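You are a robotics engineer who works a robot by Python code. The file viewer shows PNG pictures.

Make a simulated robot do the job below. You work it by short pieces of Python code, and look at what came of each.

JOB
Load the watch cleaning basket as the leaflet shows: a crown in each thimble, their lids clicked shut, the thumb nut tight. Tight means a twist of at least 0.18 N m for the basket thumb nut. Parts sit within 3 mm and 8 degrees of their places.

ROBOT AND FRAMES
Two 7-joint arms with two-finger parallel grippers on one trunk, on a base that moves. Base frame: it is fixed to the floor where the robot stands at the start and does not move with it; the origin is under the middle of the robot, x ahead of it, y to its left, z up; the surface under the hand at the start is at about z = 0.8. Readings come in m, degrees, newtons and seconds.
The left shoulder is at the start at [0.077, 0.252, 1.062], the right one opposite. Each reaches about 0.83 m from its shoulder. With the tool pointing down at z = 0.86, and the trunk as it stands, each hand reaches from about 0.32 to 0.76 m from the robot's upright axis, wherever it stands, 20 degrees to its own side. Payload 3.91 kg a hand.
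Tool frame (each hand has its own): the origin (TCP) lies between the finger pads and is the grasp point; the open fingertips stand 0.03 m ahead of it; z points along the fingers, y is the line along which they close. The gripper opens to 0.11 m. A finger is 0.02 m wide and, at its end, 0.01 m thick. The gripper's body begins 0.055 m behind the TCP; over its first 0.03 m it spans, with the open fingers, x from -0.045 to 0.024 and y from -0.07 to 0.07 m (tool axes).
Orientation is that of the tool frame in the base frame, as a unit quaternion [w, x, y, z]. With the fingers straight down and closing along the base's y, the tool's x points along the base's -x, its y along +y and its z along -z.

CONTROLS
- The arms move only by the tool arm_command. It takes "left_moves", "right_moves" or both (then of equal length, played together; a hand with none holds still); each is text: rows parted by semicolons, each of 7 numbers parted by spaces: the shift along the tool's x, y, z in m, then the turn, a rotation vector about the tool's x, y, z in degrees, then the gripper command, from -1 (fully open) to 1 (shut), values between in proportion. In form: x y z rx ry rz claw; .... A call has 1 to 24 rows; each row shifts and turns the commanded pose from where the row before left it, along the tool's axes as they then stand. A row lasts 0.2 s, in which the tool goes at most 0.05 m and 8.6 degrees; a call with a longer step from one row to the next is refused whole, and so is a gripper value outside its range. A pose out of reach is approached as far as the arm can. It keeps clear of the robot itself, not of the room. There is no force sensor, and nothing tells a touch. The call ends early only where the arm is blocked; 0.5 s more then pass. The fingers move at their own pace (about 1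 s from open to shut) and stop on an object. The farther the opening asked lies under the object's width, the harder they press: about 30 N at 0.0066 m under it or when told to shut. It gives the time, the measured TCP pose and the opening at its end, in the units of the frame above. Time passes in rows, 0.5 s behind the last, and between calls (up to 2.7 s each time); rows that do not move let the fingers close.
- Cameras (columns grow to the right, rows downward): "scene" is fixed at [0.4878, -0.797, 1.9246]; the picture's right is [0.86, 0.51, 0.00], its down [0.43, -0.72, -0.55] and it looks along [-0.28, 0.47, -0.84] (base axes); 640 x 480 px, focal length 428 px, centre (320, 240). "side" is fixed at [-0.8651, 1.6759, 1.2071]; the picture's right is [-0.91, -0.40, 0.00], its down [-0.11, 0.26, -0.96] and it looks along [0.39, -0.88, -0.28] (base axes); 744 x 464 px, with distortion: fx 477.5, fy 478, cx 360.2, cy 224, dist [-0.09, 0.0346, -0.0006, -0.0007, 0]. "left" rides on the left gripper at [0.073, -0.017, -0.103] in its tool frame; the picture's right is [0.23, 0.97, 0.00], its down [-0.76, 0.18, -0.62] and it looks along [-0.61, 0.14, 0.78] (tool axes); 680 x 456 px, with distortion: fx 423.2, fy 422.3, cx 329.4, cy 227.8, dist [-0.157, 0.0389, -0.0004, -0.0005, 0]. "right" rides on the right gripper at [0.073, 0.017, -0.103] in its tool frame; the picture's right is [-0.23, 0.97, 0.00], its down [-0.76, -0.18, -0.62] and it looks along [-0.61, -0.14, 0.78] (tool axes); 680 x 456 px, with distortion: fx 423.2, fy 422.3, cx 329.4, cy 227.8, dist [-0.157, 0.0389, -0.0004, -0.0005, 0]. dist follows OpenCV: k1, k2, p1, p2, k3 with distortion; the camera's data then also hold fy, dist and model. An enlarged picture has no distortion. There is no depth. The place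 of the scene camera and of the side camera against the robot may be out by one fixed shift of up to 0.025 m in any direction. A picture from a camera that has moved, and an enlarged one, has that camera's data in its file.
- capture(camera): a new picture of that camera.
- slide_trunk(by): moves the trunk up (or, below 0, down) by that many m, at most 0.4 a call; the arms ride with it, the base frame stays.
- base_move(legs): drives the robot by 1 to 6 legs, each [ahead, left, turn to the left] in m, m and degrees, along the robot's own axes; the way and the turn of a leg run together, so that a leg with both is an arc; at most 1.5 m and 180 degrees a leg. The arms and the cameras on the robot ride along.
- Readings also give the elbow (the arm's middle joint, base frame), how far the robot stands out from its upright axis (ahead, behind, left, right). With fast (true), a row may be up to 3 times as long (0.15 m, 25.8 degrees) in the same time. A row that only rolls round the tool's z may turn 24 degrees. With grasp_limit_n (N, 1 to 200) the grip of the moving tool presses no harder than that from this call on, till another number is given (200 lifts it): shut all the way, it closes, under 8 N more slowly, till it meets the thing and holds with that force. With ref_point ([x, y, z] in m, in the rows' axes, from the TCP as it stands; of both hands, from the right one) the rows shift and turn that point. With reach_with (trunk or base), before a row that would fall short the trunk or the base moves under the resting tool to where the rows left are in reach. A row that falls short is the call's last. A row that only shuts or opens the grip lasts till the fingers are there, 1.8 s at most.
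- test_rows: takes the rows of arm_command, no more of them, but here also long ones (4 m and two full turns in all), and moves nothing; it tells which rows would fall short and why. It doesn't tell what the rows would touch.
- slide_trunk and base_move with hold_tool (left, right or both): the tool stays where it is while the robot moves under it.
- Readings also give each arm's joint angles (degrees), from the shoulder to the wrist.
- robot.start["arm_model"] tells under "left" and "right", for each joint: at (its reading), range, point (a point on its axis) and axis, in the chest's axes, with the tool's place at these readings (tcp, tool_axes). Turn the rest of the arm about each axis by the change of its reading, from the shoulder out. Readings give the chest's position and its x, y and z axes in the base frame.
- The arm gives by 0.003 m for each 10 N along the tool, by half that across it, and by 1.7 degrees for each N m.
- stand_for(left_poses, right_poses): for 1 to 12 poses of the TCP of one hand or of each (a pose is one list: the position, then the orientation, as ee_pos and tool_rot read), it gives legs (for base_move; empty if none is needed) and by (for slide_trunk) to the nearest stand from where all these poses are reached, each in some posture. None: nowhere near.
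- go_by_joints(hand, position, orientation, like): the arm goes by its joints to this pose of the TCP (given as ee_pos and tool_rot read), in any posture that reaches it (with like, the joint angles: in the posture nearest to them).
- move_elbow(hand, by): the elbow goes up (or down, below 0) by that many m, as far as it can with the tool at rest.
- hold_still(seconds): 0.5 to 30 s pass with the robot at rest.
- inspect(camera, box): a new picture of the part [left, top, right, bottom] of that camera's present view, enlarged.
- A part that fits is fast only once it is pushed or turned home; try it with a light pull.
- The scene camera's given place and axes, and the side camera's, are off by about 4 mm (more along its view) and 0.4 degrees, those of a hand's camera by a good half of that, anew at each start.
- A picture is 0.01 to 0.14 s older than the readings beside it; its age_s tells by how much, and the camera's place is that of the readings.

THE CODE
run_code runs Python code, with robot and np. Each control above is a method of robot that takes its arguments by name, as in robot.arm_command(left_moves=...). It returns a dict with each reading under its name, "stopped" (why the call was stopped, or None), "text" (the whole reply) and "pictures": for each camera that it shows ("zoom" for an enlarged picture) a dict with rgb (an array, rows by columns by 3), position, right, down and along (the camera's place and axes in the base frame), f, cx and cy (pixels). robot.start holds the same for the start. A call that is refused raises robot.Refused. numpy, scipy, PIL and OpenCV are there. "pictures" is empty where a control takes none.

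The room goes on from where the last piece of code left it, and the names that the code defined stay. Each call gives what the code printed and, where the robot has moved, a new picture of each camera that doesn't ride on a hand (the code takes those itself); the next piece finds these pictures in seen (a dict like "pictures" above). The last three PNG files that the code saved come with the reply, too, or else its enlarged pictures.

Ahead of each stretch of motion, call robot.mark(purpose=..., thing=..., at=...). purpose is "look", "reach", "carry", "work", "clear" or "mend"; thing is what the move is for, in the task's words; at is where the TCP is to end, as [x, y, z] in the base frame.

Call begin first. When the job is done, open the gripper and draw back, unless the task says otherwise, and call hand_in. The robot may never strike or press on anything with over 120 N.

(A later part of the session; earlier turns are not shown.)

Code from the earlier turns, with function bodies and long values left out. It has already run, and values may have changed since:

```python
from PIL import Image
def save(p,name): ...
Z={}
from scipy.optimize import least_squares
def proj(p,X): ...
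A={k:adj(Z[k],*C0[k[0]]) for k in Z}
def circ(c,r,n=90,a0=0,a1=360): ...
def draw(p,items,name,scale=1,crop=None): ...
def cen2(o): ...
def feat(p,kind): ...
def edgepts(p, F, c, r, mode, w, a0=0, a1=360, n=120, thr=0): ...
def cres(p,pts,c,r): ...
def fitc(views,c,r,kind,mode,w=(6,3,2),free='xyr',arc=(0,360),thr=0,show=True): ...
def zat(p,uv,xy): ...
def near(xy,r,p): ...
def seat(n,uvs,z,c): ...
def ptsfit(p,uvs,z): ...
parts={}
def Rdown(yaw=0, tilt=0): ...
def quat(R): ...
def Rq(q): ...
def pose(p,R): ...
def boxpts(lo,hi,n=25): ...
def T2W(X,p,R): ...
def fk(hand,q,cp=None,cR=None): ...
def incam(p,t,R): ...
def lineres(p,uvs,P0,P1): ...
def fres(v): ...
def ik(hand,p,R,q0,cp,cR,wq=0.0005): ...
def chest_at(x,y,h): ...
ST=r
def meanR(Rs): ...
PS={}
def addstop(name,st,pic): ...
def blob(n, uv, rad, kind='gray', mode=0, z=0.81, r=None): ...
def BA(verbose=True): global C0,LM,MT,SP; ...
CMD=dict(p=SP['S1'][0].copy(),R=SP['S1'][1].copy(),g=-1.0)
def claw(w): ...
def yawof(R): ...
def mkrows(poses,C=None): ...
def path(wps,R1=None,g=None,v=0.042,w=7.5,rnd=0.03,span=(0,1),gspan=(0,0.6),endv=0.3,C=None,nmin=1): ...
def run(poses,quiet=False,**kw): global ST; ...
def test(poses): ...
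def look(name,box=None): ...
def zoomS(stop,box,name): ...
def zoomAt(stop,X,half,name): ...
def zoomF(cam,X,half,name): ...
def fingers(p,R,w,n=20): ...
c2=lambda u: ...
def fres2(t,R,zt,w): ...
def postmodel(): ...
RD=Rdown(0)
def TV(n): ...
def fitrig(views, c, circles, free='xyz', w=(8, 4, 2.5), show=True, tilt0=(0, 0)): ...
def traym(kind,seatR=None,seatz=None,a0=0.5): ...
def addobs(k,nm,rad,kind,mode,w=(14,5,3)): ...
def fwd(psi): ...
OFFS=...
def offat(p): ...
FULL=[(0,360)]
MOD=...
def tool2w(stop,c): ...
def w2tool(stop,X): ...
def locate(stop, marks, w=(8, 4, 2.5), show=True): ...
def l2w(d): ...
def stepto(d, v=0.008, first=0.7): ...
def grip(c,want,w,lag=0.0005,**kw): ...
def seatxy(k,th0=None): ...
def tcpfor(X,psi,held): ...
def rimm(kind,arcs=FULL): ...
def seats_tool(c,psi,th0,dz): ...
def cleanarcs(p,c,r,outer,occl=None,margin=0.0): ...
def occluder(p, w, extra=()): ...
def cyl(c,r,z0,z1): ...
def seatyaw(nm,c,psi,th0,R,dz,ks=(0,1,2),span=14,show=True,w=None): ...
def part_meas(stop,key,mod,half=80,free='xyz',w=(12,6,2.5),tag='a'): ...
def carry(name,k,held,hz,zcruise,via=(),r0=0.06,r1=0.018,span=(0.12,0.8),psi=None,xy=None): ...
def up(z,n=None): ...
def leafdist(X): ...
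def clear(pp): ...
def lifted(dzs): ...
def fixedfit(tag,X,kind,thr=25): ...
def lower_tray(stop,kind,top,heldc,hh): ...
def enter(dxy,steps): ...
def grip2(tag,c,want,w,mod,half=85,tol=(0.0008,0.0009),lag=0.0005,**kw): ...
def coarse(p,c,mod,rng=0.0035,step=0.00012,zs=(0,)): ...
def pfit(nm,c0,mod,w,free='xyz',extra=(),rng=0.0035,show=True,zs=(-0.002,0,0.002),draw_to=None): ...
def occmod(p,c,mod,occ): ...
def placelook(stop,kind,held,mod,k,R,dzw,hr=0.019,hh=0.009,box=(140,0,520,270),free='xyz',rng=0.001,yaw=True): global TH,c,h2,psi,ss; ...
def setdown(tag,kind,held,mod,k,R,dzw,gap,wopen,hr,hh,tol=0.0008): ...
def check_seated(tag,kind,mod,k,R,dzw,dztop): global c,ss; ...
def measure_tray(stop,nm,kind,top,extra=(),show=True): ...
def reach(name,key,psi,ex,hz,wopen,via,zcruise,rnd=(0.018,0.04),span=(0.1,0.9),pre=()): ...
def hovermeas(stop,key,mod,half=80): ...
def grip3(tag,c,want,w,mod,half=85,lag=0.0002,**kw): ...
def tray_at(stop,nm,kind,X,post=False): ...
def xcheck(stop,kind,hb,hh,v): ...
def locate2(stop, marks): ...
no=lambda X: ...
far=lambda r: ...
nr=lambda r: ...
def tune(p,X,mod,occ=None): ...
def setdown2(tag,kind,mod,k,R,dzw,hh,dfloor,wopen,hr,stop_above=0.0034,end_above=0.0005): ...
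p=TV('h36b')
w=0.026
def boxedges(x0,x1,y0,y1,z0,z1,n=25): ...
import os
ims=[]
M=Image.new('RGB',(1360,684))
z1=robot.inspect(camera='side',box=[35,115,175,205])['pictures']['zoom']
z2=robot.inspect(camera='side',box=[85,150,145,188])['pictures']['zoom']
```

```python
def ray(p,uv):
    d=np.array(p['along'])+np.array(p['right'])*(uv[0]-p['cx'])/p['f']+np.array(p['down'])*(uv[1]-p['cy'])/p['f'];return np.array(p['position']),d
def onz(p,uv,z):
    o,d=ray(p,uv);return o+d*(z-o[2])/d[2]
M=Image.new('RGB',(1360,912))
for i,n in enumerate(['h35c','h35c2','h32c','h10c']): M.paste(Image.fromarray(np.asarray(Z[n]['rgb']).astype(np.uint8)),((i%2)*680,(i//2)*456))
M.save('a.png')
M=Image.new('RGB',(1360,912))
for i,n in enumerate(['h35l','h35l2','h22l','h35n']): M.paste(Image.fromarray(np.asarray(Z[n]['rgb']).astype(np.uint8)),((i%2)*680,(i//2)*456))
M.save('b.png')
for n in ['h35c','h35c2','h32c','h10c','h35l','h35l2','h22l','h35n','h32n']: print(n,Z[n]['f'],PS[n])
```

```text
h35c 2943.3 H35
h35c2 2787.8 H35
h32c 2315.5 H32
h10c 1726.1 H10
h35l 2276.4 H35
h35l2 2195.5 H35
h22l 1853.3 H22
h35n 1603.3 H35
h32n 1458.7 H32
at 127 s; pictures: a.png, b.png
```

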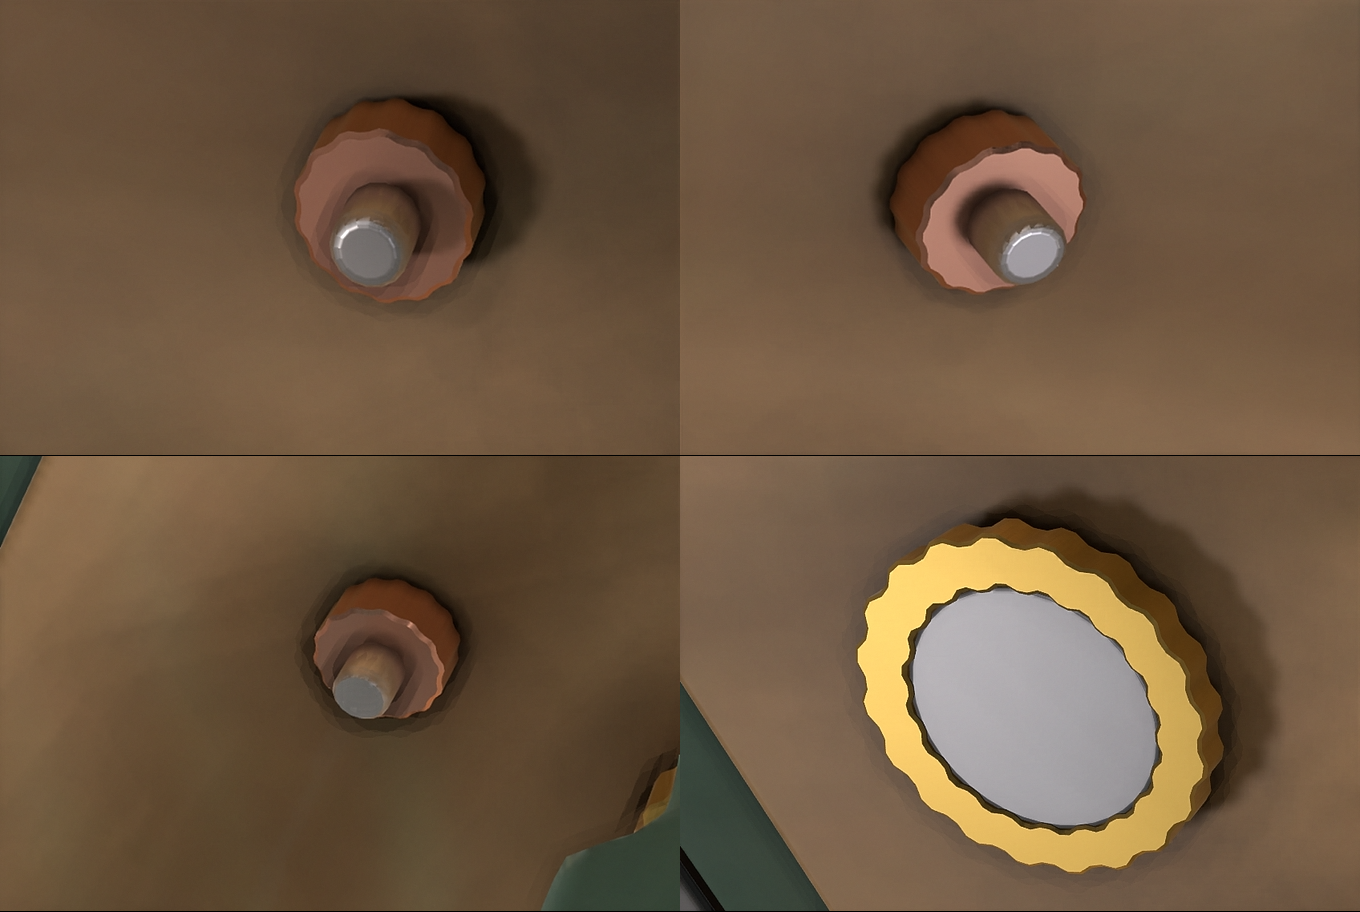

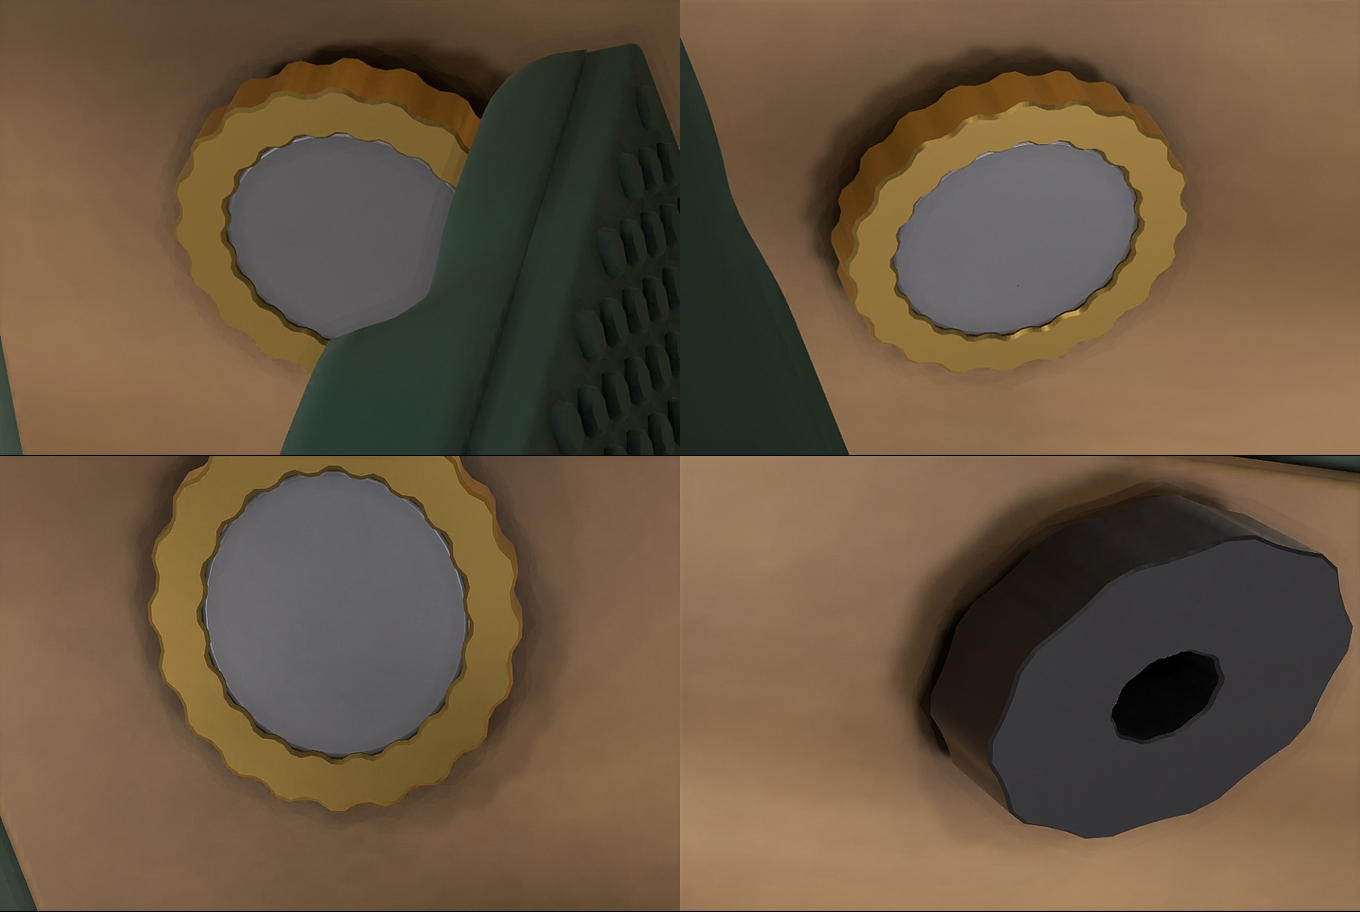

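```python
ZB35=-0.03837-0.0149
res={}
for n,bot,top,tipc in [('h35c2',[(212,208),(218,170),(238,140),(268,120),(315,111),(340,117)],[(345,149),(380,153),(402,175),(404,200),(240,240),(250,268),(275,288),(300,292),(248,205),(280,170)],(352.5,255.5)),
                   ('h35c',[(335,115),(365,100),(400,99),(440,112),(470,145),(485,190),(484,220)],[(295,195),(298,228),(303,163),(325,140),(350,130),(385,129),(420,142),(450,168),(470,205),(468,260),(450,285),(420,300),(388,302)],(366.5,253))]:
    p=TV(n)
    def f(u):
        x,y,R,h=u
        return np.r_[[np.hypot(*(onz(p,q,ZB35+0.0003)[:2]-[x,y]))-R for q in bot],[np.hypot(*(onz(p,q,ZB35+h-0.0003)[:2]-[x,y]))-R for q in top]]*1000
    e=w2tool('H35',parts['cr2' if n=='h35c2' else 'cr3']);s=least_squares(f,[e[0],e[1],.0046,.0043],x_scale=1e-4)
    o,d=ray(p,tipc);t=np.dot(s.x[:2]-o[:2],d[:2])/np.dot(d[:2],d[:2]);T=o+t*d
    print(n,s.x*1000,np.round(s.fun,2),'tip',T*1000,'h',(T[2]-ZB35)*1000,'exp',e*1000)
    v=fitc([p],T,0.0014,'sat',1,w=(8,4,3),free='xyr')
    v=fitc([p],T,0.0014,'blue',-1,w=(8,4,3),free='xyr')
    res[n]=s.x
    draw(p,[circ([*s.x[:2],ZB35],s.x[2],50),circ([*s.x[:2],ZB35+s.x[3]],s.x[2],50),circ([*s.x[:2],ZB35+s.x[3]],.0018,30),circ(T-[0,0,.0003],.0018,30)],'a' if n=='h35c' else 'b',2,crop=(170,60,520,340))
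```

```text
h35c2 [11.9712 77.3729  4.4603  5.7527] [-0.08 -0.01  0.09  0.02 -0.09 -0.08 -0.19  0.08  0.15  0.02  0.05 -0.05 -0.02 -0.02  0.12 -0.  ] tip [ 11.9723  77.3713 -43.2336] h 10.036399244262611 exp [ 11.0863  76.7786 -44.2531]
Traceback (most recent call last):
  File "code11", line 34, in f
    return np.concatenate([cres(p,e,u[:3],u[3]) for p,e in zip(views,E) if len(e)>1])
                           ~~~~^^^^^^^^^^^^^^^^
  File "code11", line 22, in cres
    X=np.atleast_2d(onz(p,pts,c[2])); d=X[:,:2]-c[:2]; a=np.arctan2(d[:,1],d[:,0])
                    ~~~^^^^^^^^^^^^
  File "code103", line 4, in onz
    o,d=ray(p,uv);return o+d*(z-o[2])/d[2]
        ~~~^^^^^^
  File "code103", line 2, in ray
    d=np.array(p['along'])+np.array(p['right'])*(uv[0]-p['cx'])/p['f']+np.array(p['down'])*(uv[1]-p['cy'])/p['f'];return np.array(p['position']),d
                           ~~~~~~~~~~~~~~~~~~~~^^~~~~~~~~~~~~~~
ValueError: operands could not be broadcast together with shapes (3,) (2,)
at 127 s; pictures: none, as the robot has not moved
```

```python
import linecache
import ast
src=''.join(linecache.getlines('code7'));tree=ast.parse(src)
for nd in tree.body:
    if isinstance(nd,ast.FunctionDef) and nd.name in('ray','onz'): exec(ast.get_source_segment(src,nd),globals())
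print(ray(TV('h35c'),(1,2)),onz(TV('h35c'),(1,2),0))
CR={}
for n,bot,top,tipc in [('h35c2',[(212,208),(218,170),(238,140),(268,120),(315,111),(340,117)],[(345,149),(380,153),(402,175),(404,200),(240,240),(250,268),(275,288),(300,292),(248,205),(280,170)],(352.5,255.5)),
                   ('h35c',[(335,115),(365,100),(400,99),(440,112),(470,145),(485,190),(484,220)],[(295,195),(298,228),(303,163),(325,140),(350,130),(385,129),(420,142),(450,168),(470,205),(468,260),(450,285),(420,300),(388,302)],(366.5,253))]:
    p=TV(n)
    def f(u):
        x,y,R,h=u
        return np.r_[[np.hypot(*(onz(p,q,ZB35+0.0003)[:2]-[x,y]))-R for q in bot],[np.hypot(*(onz(p,q,ZB35+h-0.0003)[:2]-[x,y]))-R for q in top]]*1000
    e=w2tool('H35',parts['cr2' if n=='h35c2' else 'cr3']);s=least_squares(f,[e[0],e[1],.0046,.0043],x_scale=1e-4)
    o=np.array(p['position']);d=ray(p,tipc)[0];t=np.dot(s.x[:2]-o[:2],d[:2])/np.dot(d[:2],d[:2]);T=o+t*d
    print(n,s.x*1000,np.round(s.fun,2),'tip',T*1000,'h',(T[2]-ZB35)*1000,'exp',e*1000)
    v=fitc([p],T,0.0014,'blue',-1,w=(8,4,3),free='xyr')
    CR[n]=(s.x,T)
    draw(p,[circ([*s.x[:2],ZB35],s.x[2],50),circ([*s.x[:2],ZB35+s.x[3]],s.x[2],50),circ([*s.x[:2],ZB35+s.x[3]],.0018,30),circ(T-[0,0,.0003],.0018,30)],'a' if n=='h35c' else 'b',3,crop=(170,60,520,340))
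```

```text
[[ 0.2084 -0.368  -0.9062]] [-0.0482 -0.0224  0.    ]
h35c2 [11.9712 77.3729  4.4603  5.7527] [-0.08 -0.01  0.09  0.02 -0.09 -0.08 -0.19  0.08  0.15  0.02  0.05 -0.05 -0.02 -0.02  0.12 -0.  ] tip [ 11.9723  77.3713 -43.2336] h 10.036399244322618 exp [ 11.0863  76.7786 -44.2531]
   fit [ 11.94  77.34 -43.23   1.7 ] n 107 med 0.21
h35c [-22.4098 -27.4991   4.6708   5.1179] [ 0.02  0.   -0.03  0.09 -0.05 -0.07  0.08 -0.07 -0.07  0.06  0.07  0.03  0.01 -0.04 -0.08 -0.05  0.05  0.07  0.02 -0.04] tip [-22.4406 -27.5318 -43.6097] h 9.660271565802292 exp [-23.1385 -28.3851 -44.5201]
   fit [-22.45 -27.53 -43.61   1.71] n 118 med 0.26
at 127 s; pictures: b.png, a.png
```

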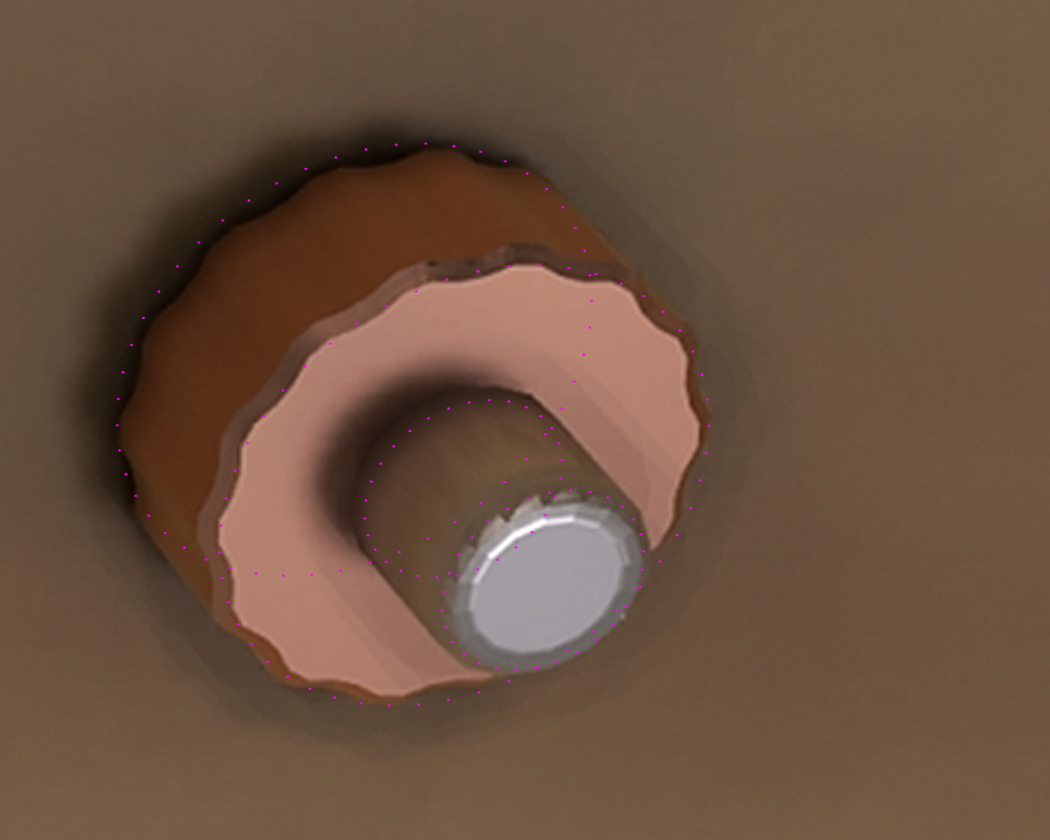

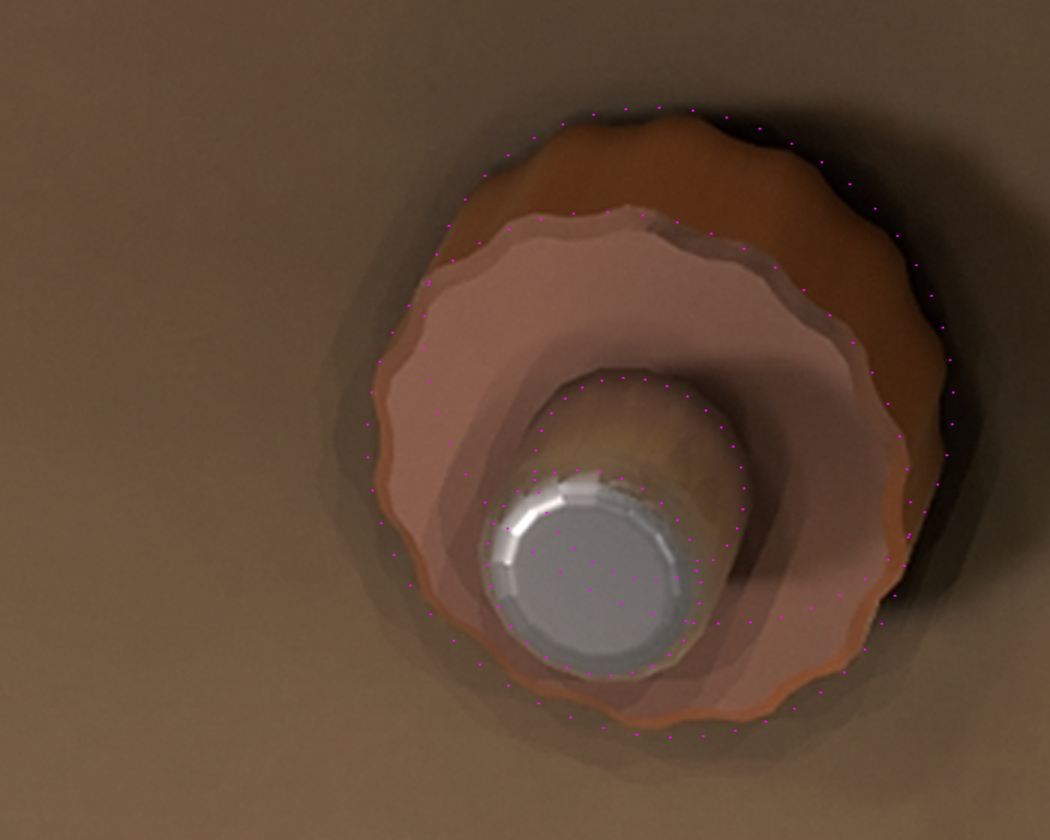

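```python
L0=[(0,0,-0.0003,0.0093,'gold',1,FULL,3,None),(0,0,-0.0003,0.0133,'gold',-1,FULL,1,'far')]
out={}
for n,key,stop,zb in [('h35l2','lid2','H35',ZB35),('h35l','lid3','H35',ZB35)]:
    p=TV(n);e=w2tool(stop,parts[key]);e[2]=zb+0.007;occ=occluder(p,0.041)
    cc=coarse(p,e,occmod(p,e,L0,occ),0.003)
    m=occmod(p,cc,L0,occ)
    v=fitc([p],cc-[0,0,.0003],0.0093,'gold',1,w=(10,6,6),free='xyr',arc=m[0][6],thr=3)
    v2=fitc([p],v[:3],0.0133,'gold',-1,w=(10,6,6),free='r',arc=m[1][6],thr=1)
    print(n,(v[:3]-e)*1000)
    draw(p,[circ(v,v[3]),circ(v,v2[3]),circ(v[:3]-[0,0,.0044],v2[3])],'a' if n=='h35l' else 'b',2)
```

```text
fit [ 46.05  67.49 -46.57   9.65] n 120 med 1.19
   fit [ 46.05  67.49 -46.57  13.54] n 239 med 2.01
h35l2 [ 0.771   0.3296 -0.3   ]
   fit [  9.47 -52.02 -46.57   9.6 ] n 120 med 1.23
   fit [  9.47 -52.02 -46.57  13.5 ] n 117 med 1.97
h35l [ 0.6142  0.0488 -0.3   ]
at 127 s; pictures: b.png, a.png
```

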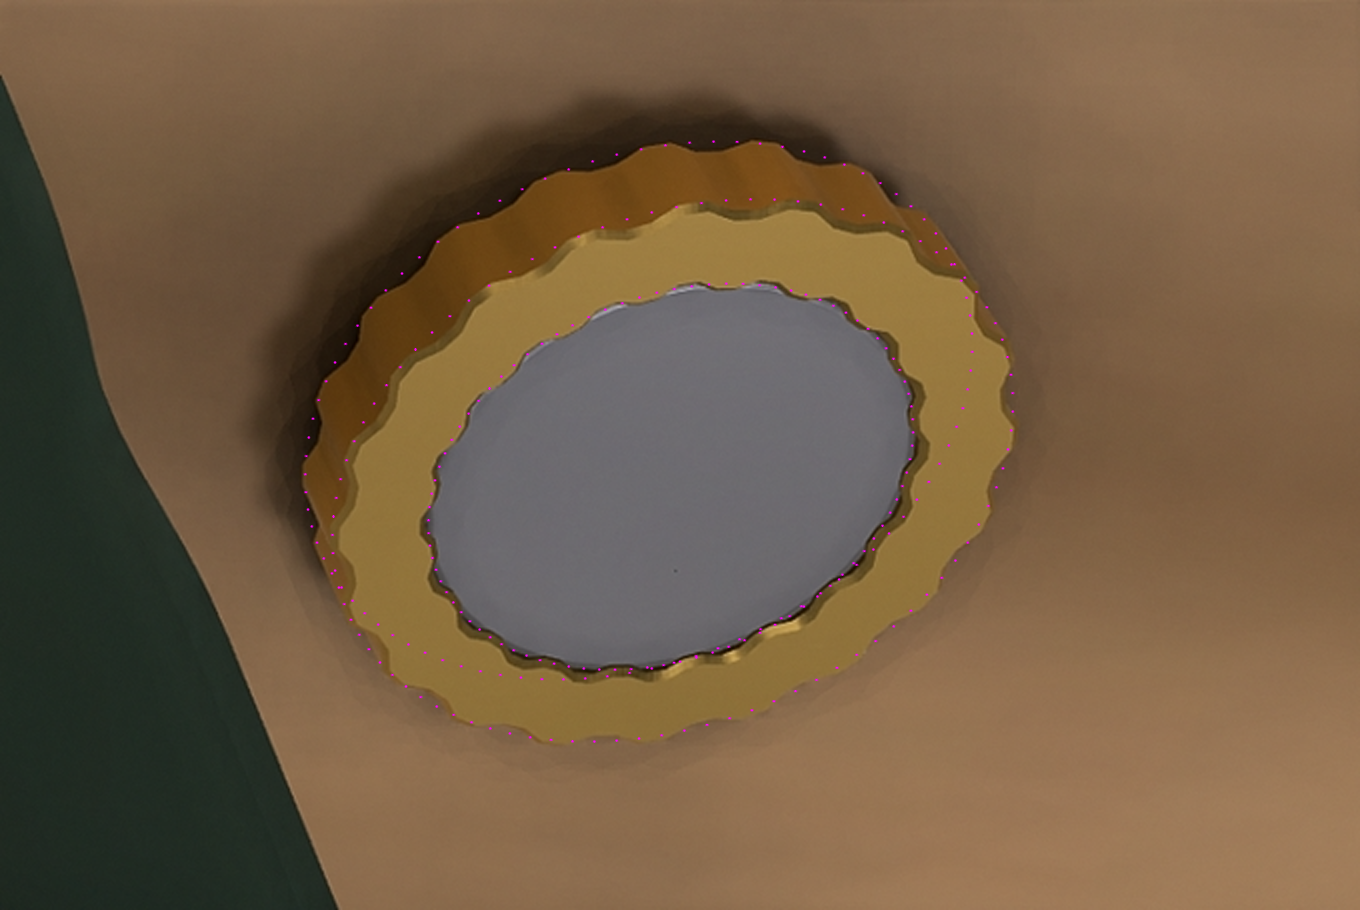

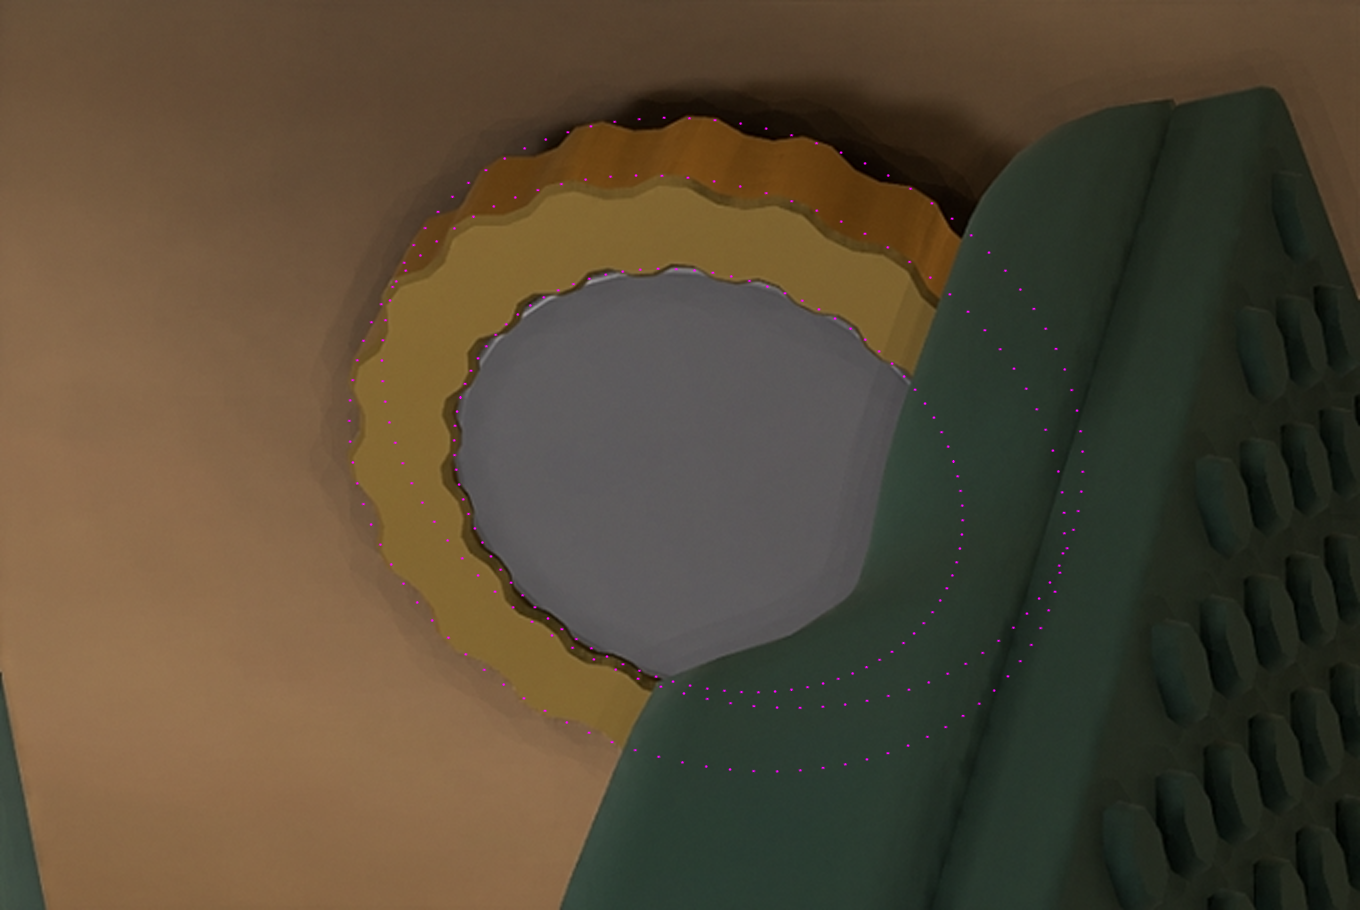

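```python
MOD['cr']=[(0,0,-0.0002,0.0017,'blue',-1,FULL,3,None),(0,0,-0.0093,0.00445,'red',-1,FULL,1,'out_near')]
MOD['lid']=[(0,0,-0.0003,0.00962,'gold',1,FULL,3,None),(0,0,-0.0003,0.01345,'gold',-1,FULL,1,'far')]
for k_ in('cr1','cr2','cr3'): parts[k_][2]=0.8126
def lidfit(nm,e,w,free='xyz',extra=(),rng=0.004,mod=None,show=True,draw_to=None,zs=(0,)):
    mod=mod or MOD['lid'];p=TV(nm);occ=occluder(p,w+0.002,extra);cc=np.array(e[:3],float);k=p['f']/2200
    if rng: cc=coarse(p,cc,occmod(p,cc,mod,occ),rng,zs=zs)
    cc=fitrig(p,cc[:3],occmod(p,cc,mod,occ),free,w=(10*k,7*k,6*k),show=show)
    if draw_to: draw(p,[circ(cc[:3]+m[:3],m[3],60) for m in mod],draw_to,2)
    return cc
def crownmeas(stop,key,lids=()):
    look(stop);w=ST['right_width'];nm=stop.lower()+'a';e=w2tool(stop,parts[key]);dz=[]
    for l in lids:
        n2=stop.lower()+l;zoomAt(stop,parts[l],60,n2);el=w2tool(stop,parts[l])
        try:
            v=lidfit(n2,el,w);dz.append(v[2]-el[2]);print('   ',l,'-expected',(v[:3]-el)*1000)
        except Exception as ex: print(l,'no fit',ex)
    zoomAt(stop,parts[key],50,nm);c=pfit(nm,e,MOD['cr'],w,'xy',rng=0.004,draw_to='a')
    print('   expected',e*1000,'found',c[:3]*1000,'dz by lids',np.array(dz)*1000)
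    zoomF('side',parts[key]+[0,0,0.004],14,'d'+stop.lower())
    return c
reach('crown 1','cr1',0,-0.005,0.8495,0.016,[up(0.932)],0.900,rnd=(0.018,0.05),span=(0.2,0.9))
c=crownmeas('H38','cr1',['lid1','lid2'])
save(A['H38'],'b.png');save(A['dh38'],'c.png')
```

```text
t 129.8 rows 9 cmd [577.6  39.8 851. ] yaw -0.0 err [ 0.9  0.7 -3.9] [ 0.23  0.23 -0.46] w 0.0162 q [117.1, 56.9, -89.1, 130.2, -94.2, 89.1, -77.7] elb [0.612, -0.2648, 1.045] stop None
H38 picpose-cmd [-2.1 -0.4 -2.5] [ 0.03  0.19 -0.34]
   rig [ 33.6  -12.66 -39.76] tilt/yaw [0. 0. 0.] n 104 med 1.45
    lid1 -expected [ 2.0812 -1.6614 -2.1259]
   rig [  29.63 -114.19  -37.83] tilt/yaw [0. 0. 0.] n 179 med 1.31
    lid2 -expected [ 0.5679 -2.498  -0.4187]
   rig [ -4.67   0.04 -35.19] tilt/yaw [0. 0. 0.] n 111 med 0.45
   expected [ -5.1817   0.5038 -35.1935] found [ -4.6655   0.0387 -35.1935] dz by lids [-2.1259 -0.4187]
at 130 s; pictures: scene, side, dh38.png, b.png, c.png
```

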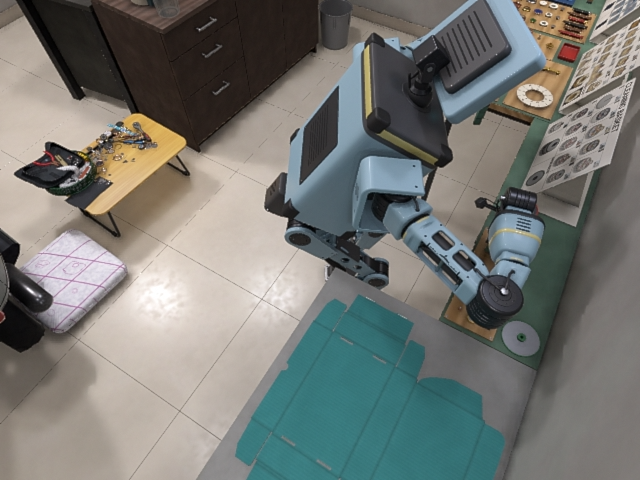

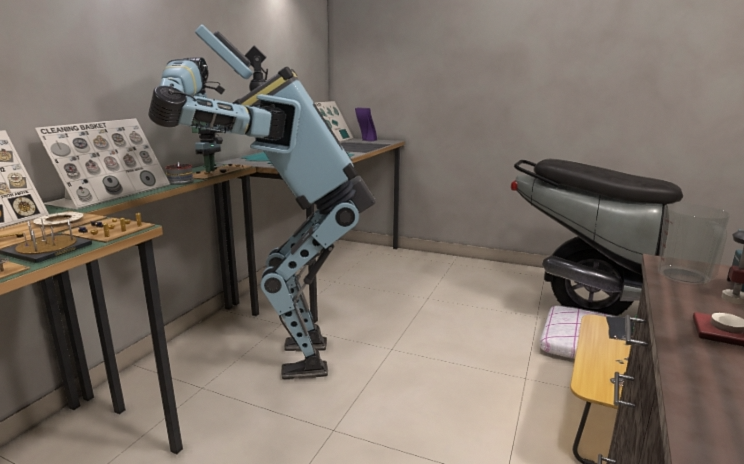

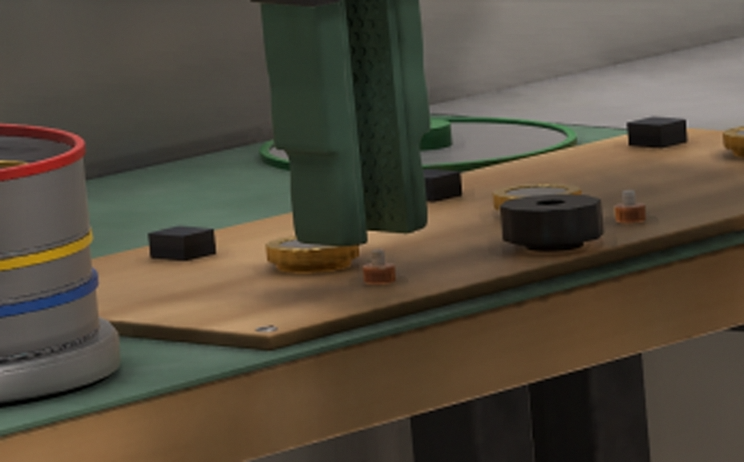

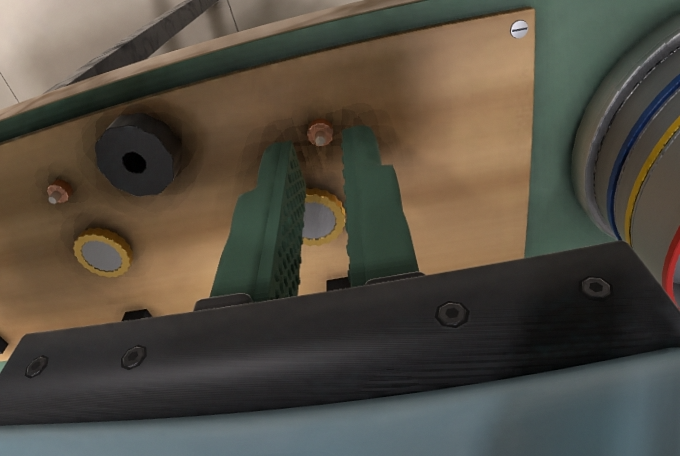

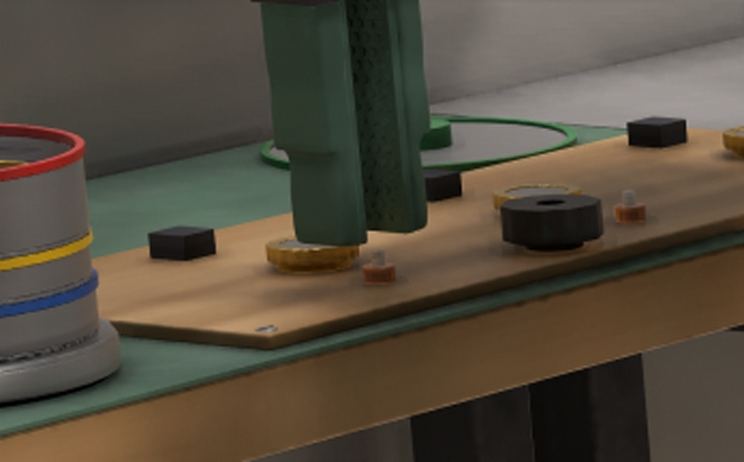

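```python
def sideov(stop,key,c,name,scale=4,half=7,extra=()):
    X=parts[key];zoomF('side',X+[0,0,0.004],half+5,'dz');p=A['dz'];w=ST['right_width']
    Rw=SP[stop][1]@RD.T;T=lambda Q:(np.array(Q)-np.array(c[:3]))@Rw.T+X
    items=[(T(boxedges(-.01,.01,s*w/2,s*(w/2+.01),-.03,-.0299,12)),(255,0,255)) for s in(1,-1)]
    items+=[(circ(X,.0018,12),(0,0,255)),(circ(X-[0,0,.0046],.0045,20),(0,0,255)),(circ(X-[0,0,.0096],.0045,20),(0,0,255))]
    u=proj(p,X)[0];draw(p,items,name,scale,crop=(u[0]-130,u[1]-90,u[0]+130,u[1]+70));return p
sideov('H38','cr1',c,'a')
zoomAt('H38',parts['cr2'],45,'h38b');c2=pfit('h38b',w2tool('H38',parts['cr2']),MOD['cr'],ST['right_width'],'xy',rng=0.004,draw_to='b')
print(np.linalg.norm((c2-c)[:2]),np.linalg.norm((parts['cr2']-parts['cr1'])[:2]))
pfit('h38a',c,MOD['cr'],ST['right_width'],'xy',rng=0,draw_to='c')
```

```text
rig [  -5.98 -115.61  -34.94] tilt/yaw [0. 0. 0.] n 134 med 0.25
0.11565466229554056 0.1151262455304187
   rig [ -4.66   0.04 -35.19] tilt/yaw [0. 0. 0.] n 112 med 0.49
at 130 s; pictures: h38b.png, b.png, c.png
```

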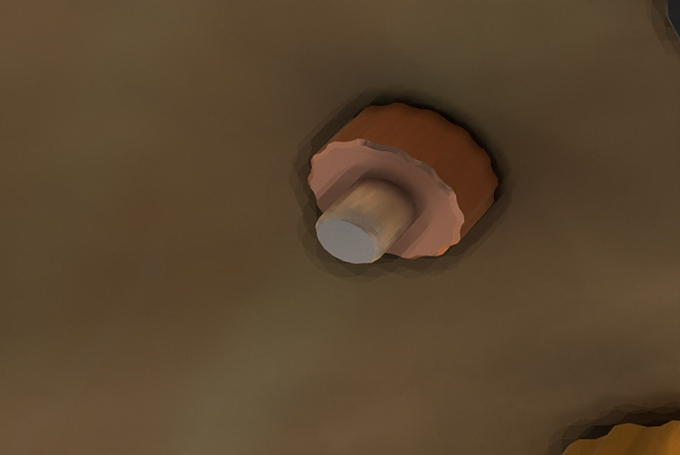

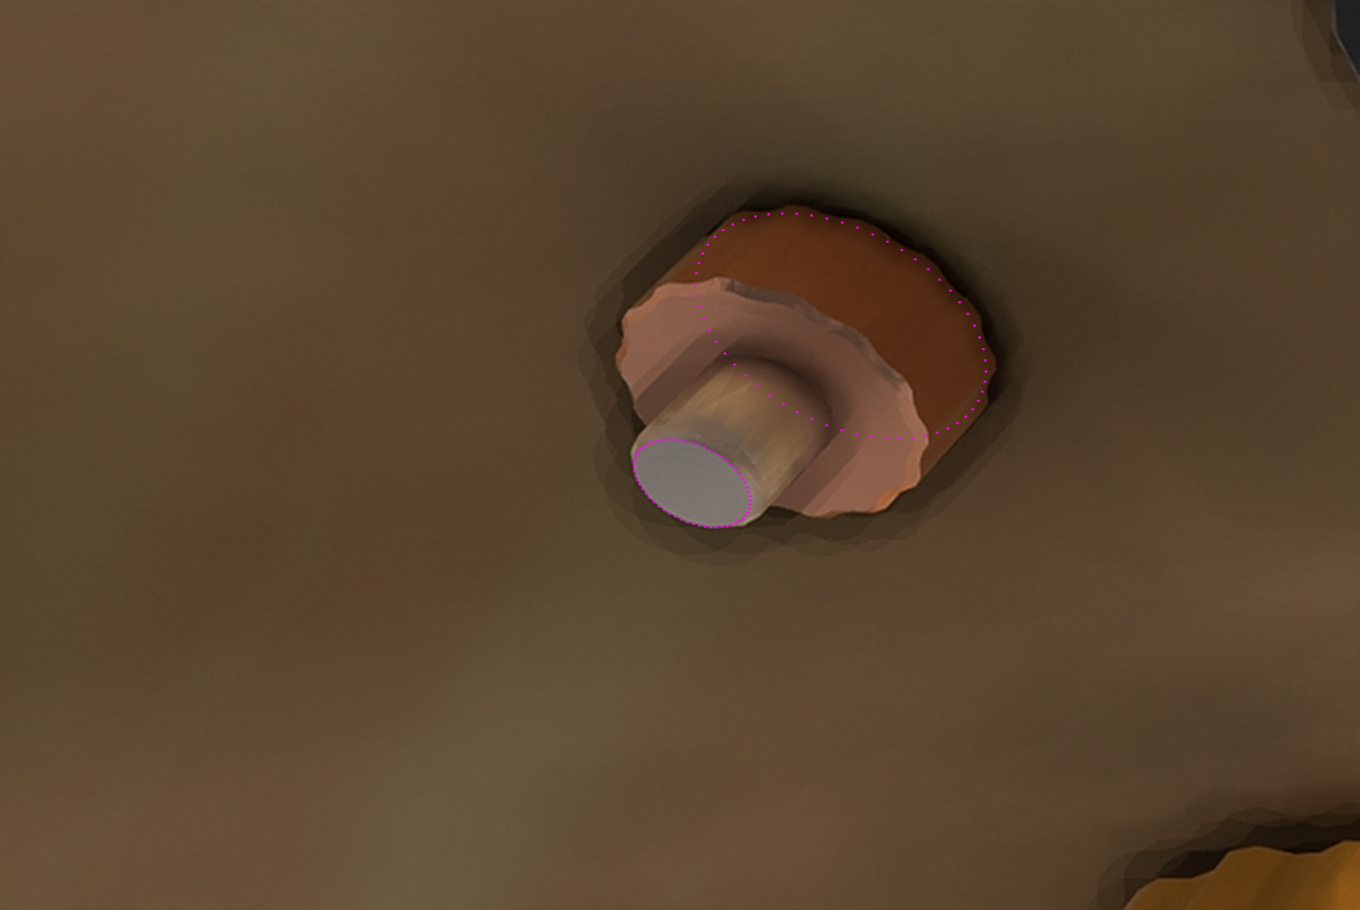

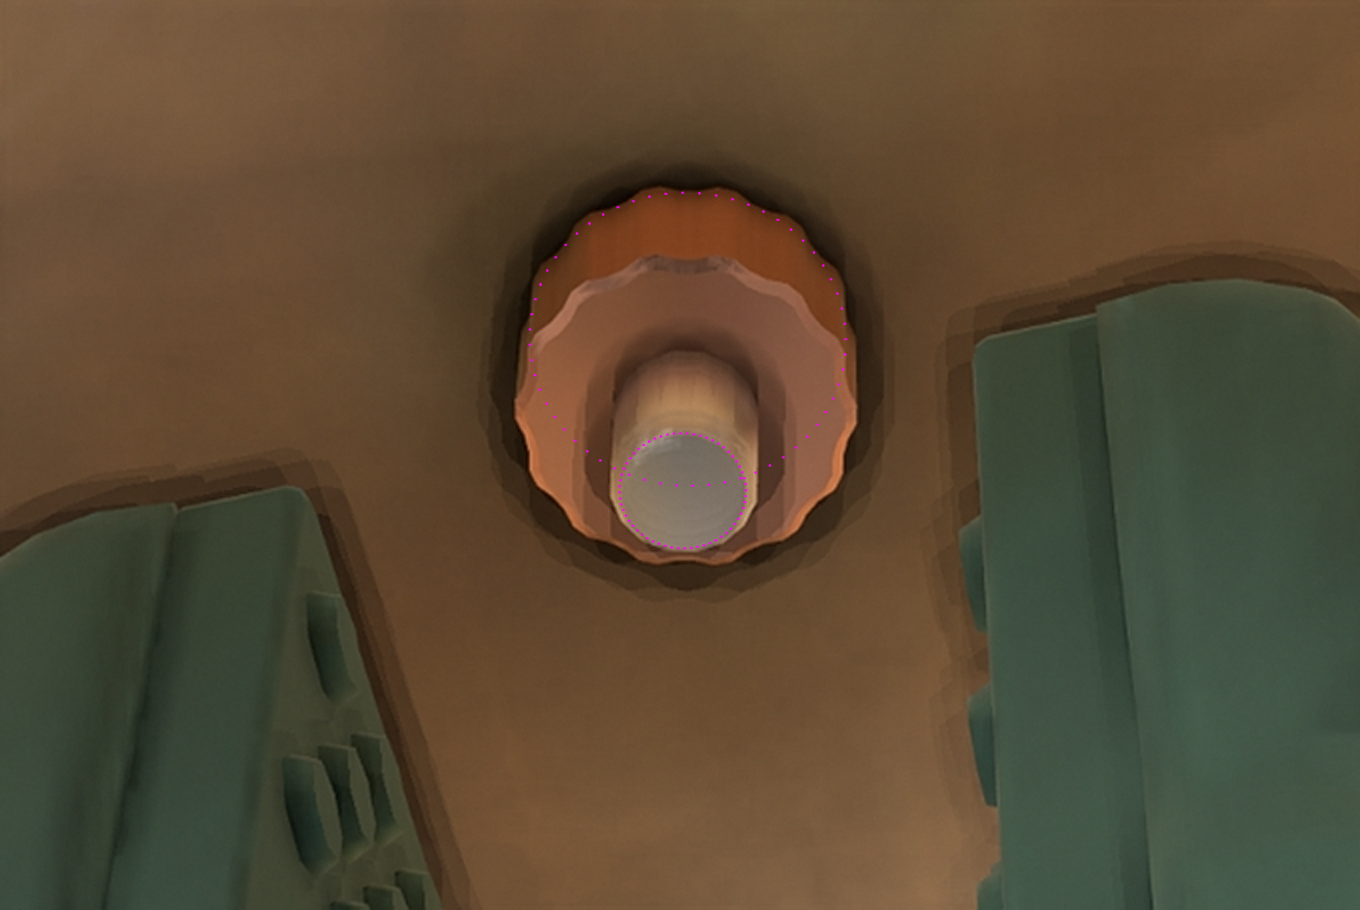

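```python
p=sideov('H38','cr1',c,'a',scale=5)
print(np.linalg.norm(proj(p,parts['cr1']+[0,0,0.001])-proj(p,parts['cr1']))*5)
```

```text
16.38868854118176
at 130 s; pictures: dz.png, a.png
```

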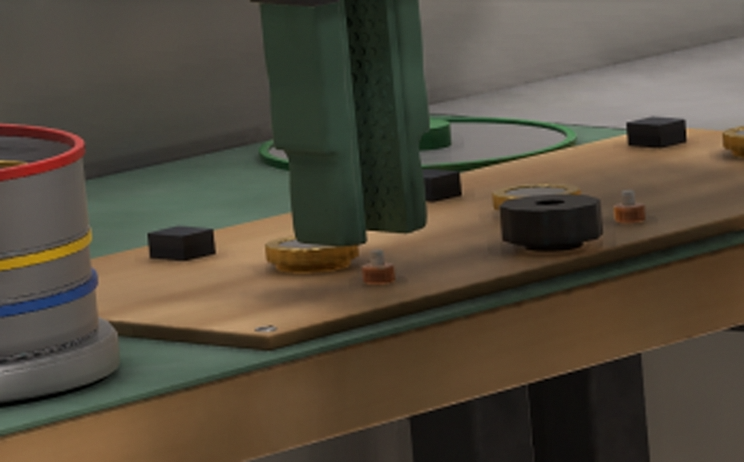

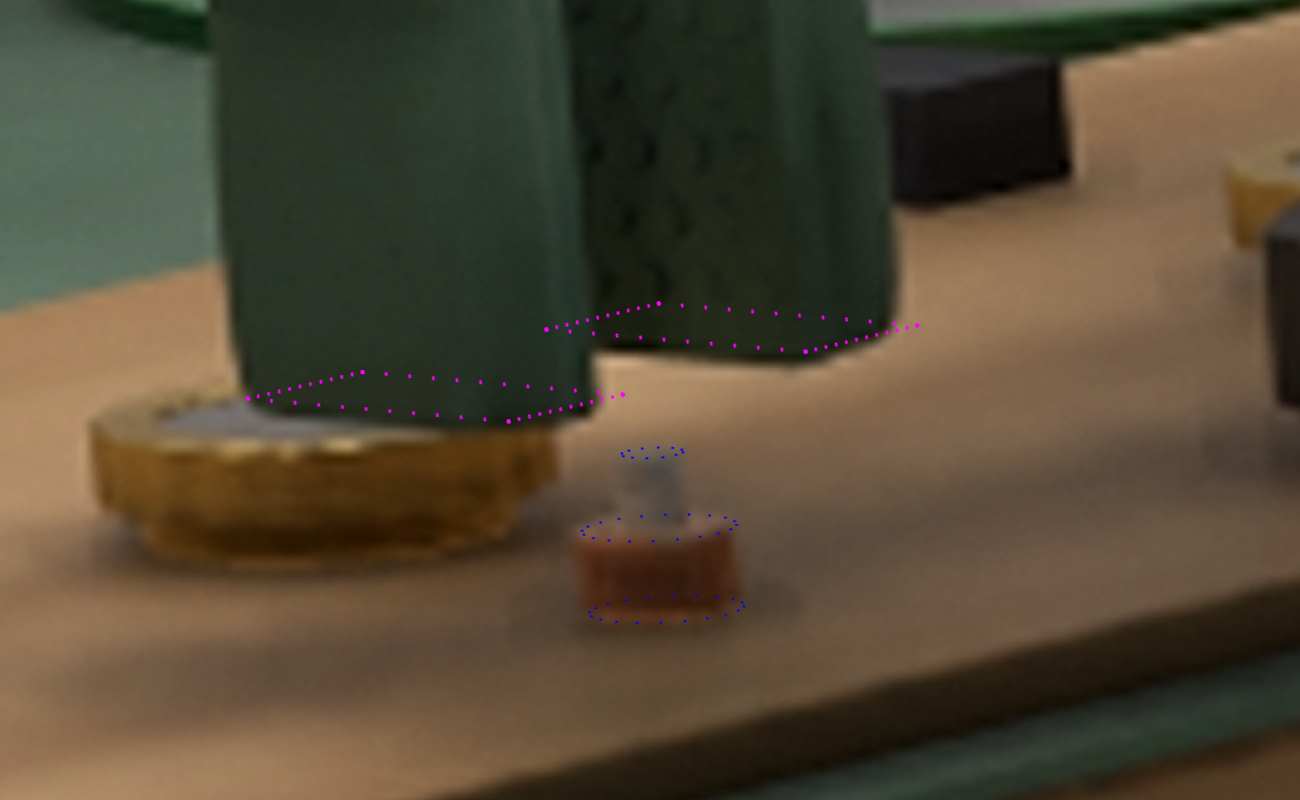

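```python
def alongray(nm,c,z):
    o=np.array(TV(nm)['position']);d=np.array(c[:3])-o;return o+d*(z-o[2])/d[2]
def gripstem(c,want=(-0.005,0,-0.0264),wclose=0.0005):
    d=np.array(c[:3])-want;D=l2w(d);p0=CMD['p'];R=CMD['R'];print('   move',d*1000)
    run([(p0+D*[0.8,0.8,0.35],R,claw(0.008)),(p0+D*[1,1,0.8],R,claw(0.0075)),(p0+D,R,claw(0.0075)),(p0+D,R,claw(0.0075)),(p0+D,R,claw(wclose))])
c=alongray('h38a',c,-0.0346)
o=(parts['cr1']-CMD['R']@RD.T@c[:3])-CMD['p'];OFFS.append((parts['cr1'],o));print(o*1000)
gripstem(c)
look('G13');zoomAt('G13',parts['cr1'],50,'g13a');save(A['g13a'],'b.png')
want=np.array([-0.005,0,-0.0264]);draw(TV('g13a'),[circ(want,.0018,30),circ(want-[0,0,.0048],.0045,50),circ(want-[0,0,.0093],.0045,50)],'b',2)
sideov('G13','cr1',want,'a',scale=5)
```

```text
[-0.9511  0.6435 -3.7864]
   move [ 0.044   0.1202 -8.2   ]
t 131.1 rows 5 cmd [577.7  39.9 842.8] yaw -0.0 err [-1.   0.4 -1.3] [ 0.11  0.23 -0.46] w 0.0025 q [116.3, 56.9, -89.5, 130.1, -95.2, 88.6, -77.7] elb [0.6106, -0.2659, 1.0448] stop None
G13 picpose-cmd [-1.9  0.8 -1. ] [ 0.09  0.15 -0.25]
at 131 s; pictures: scene, side, b.png, dz.png, a.png
```

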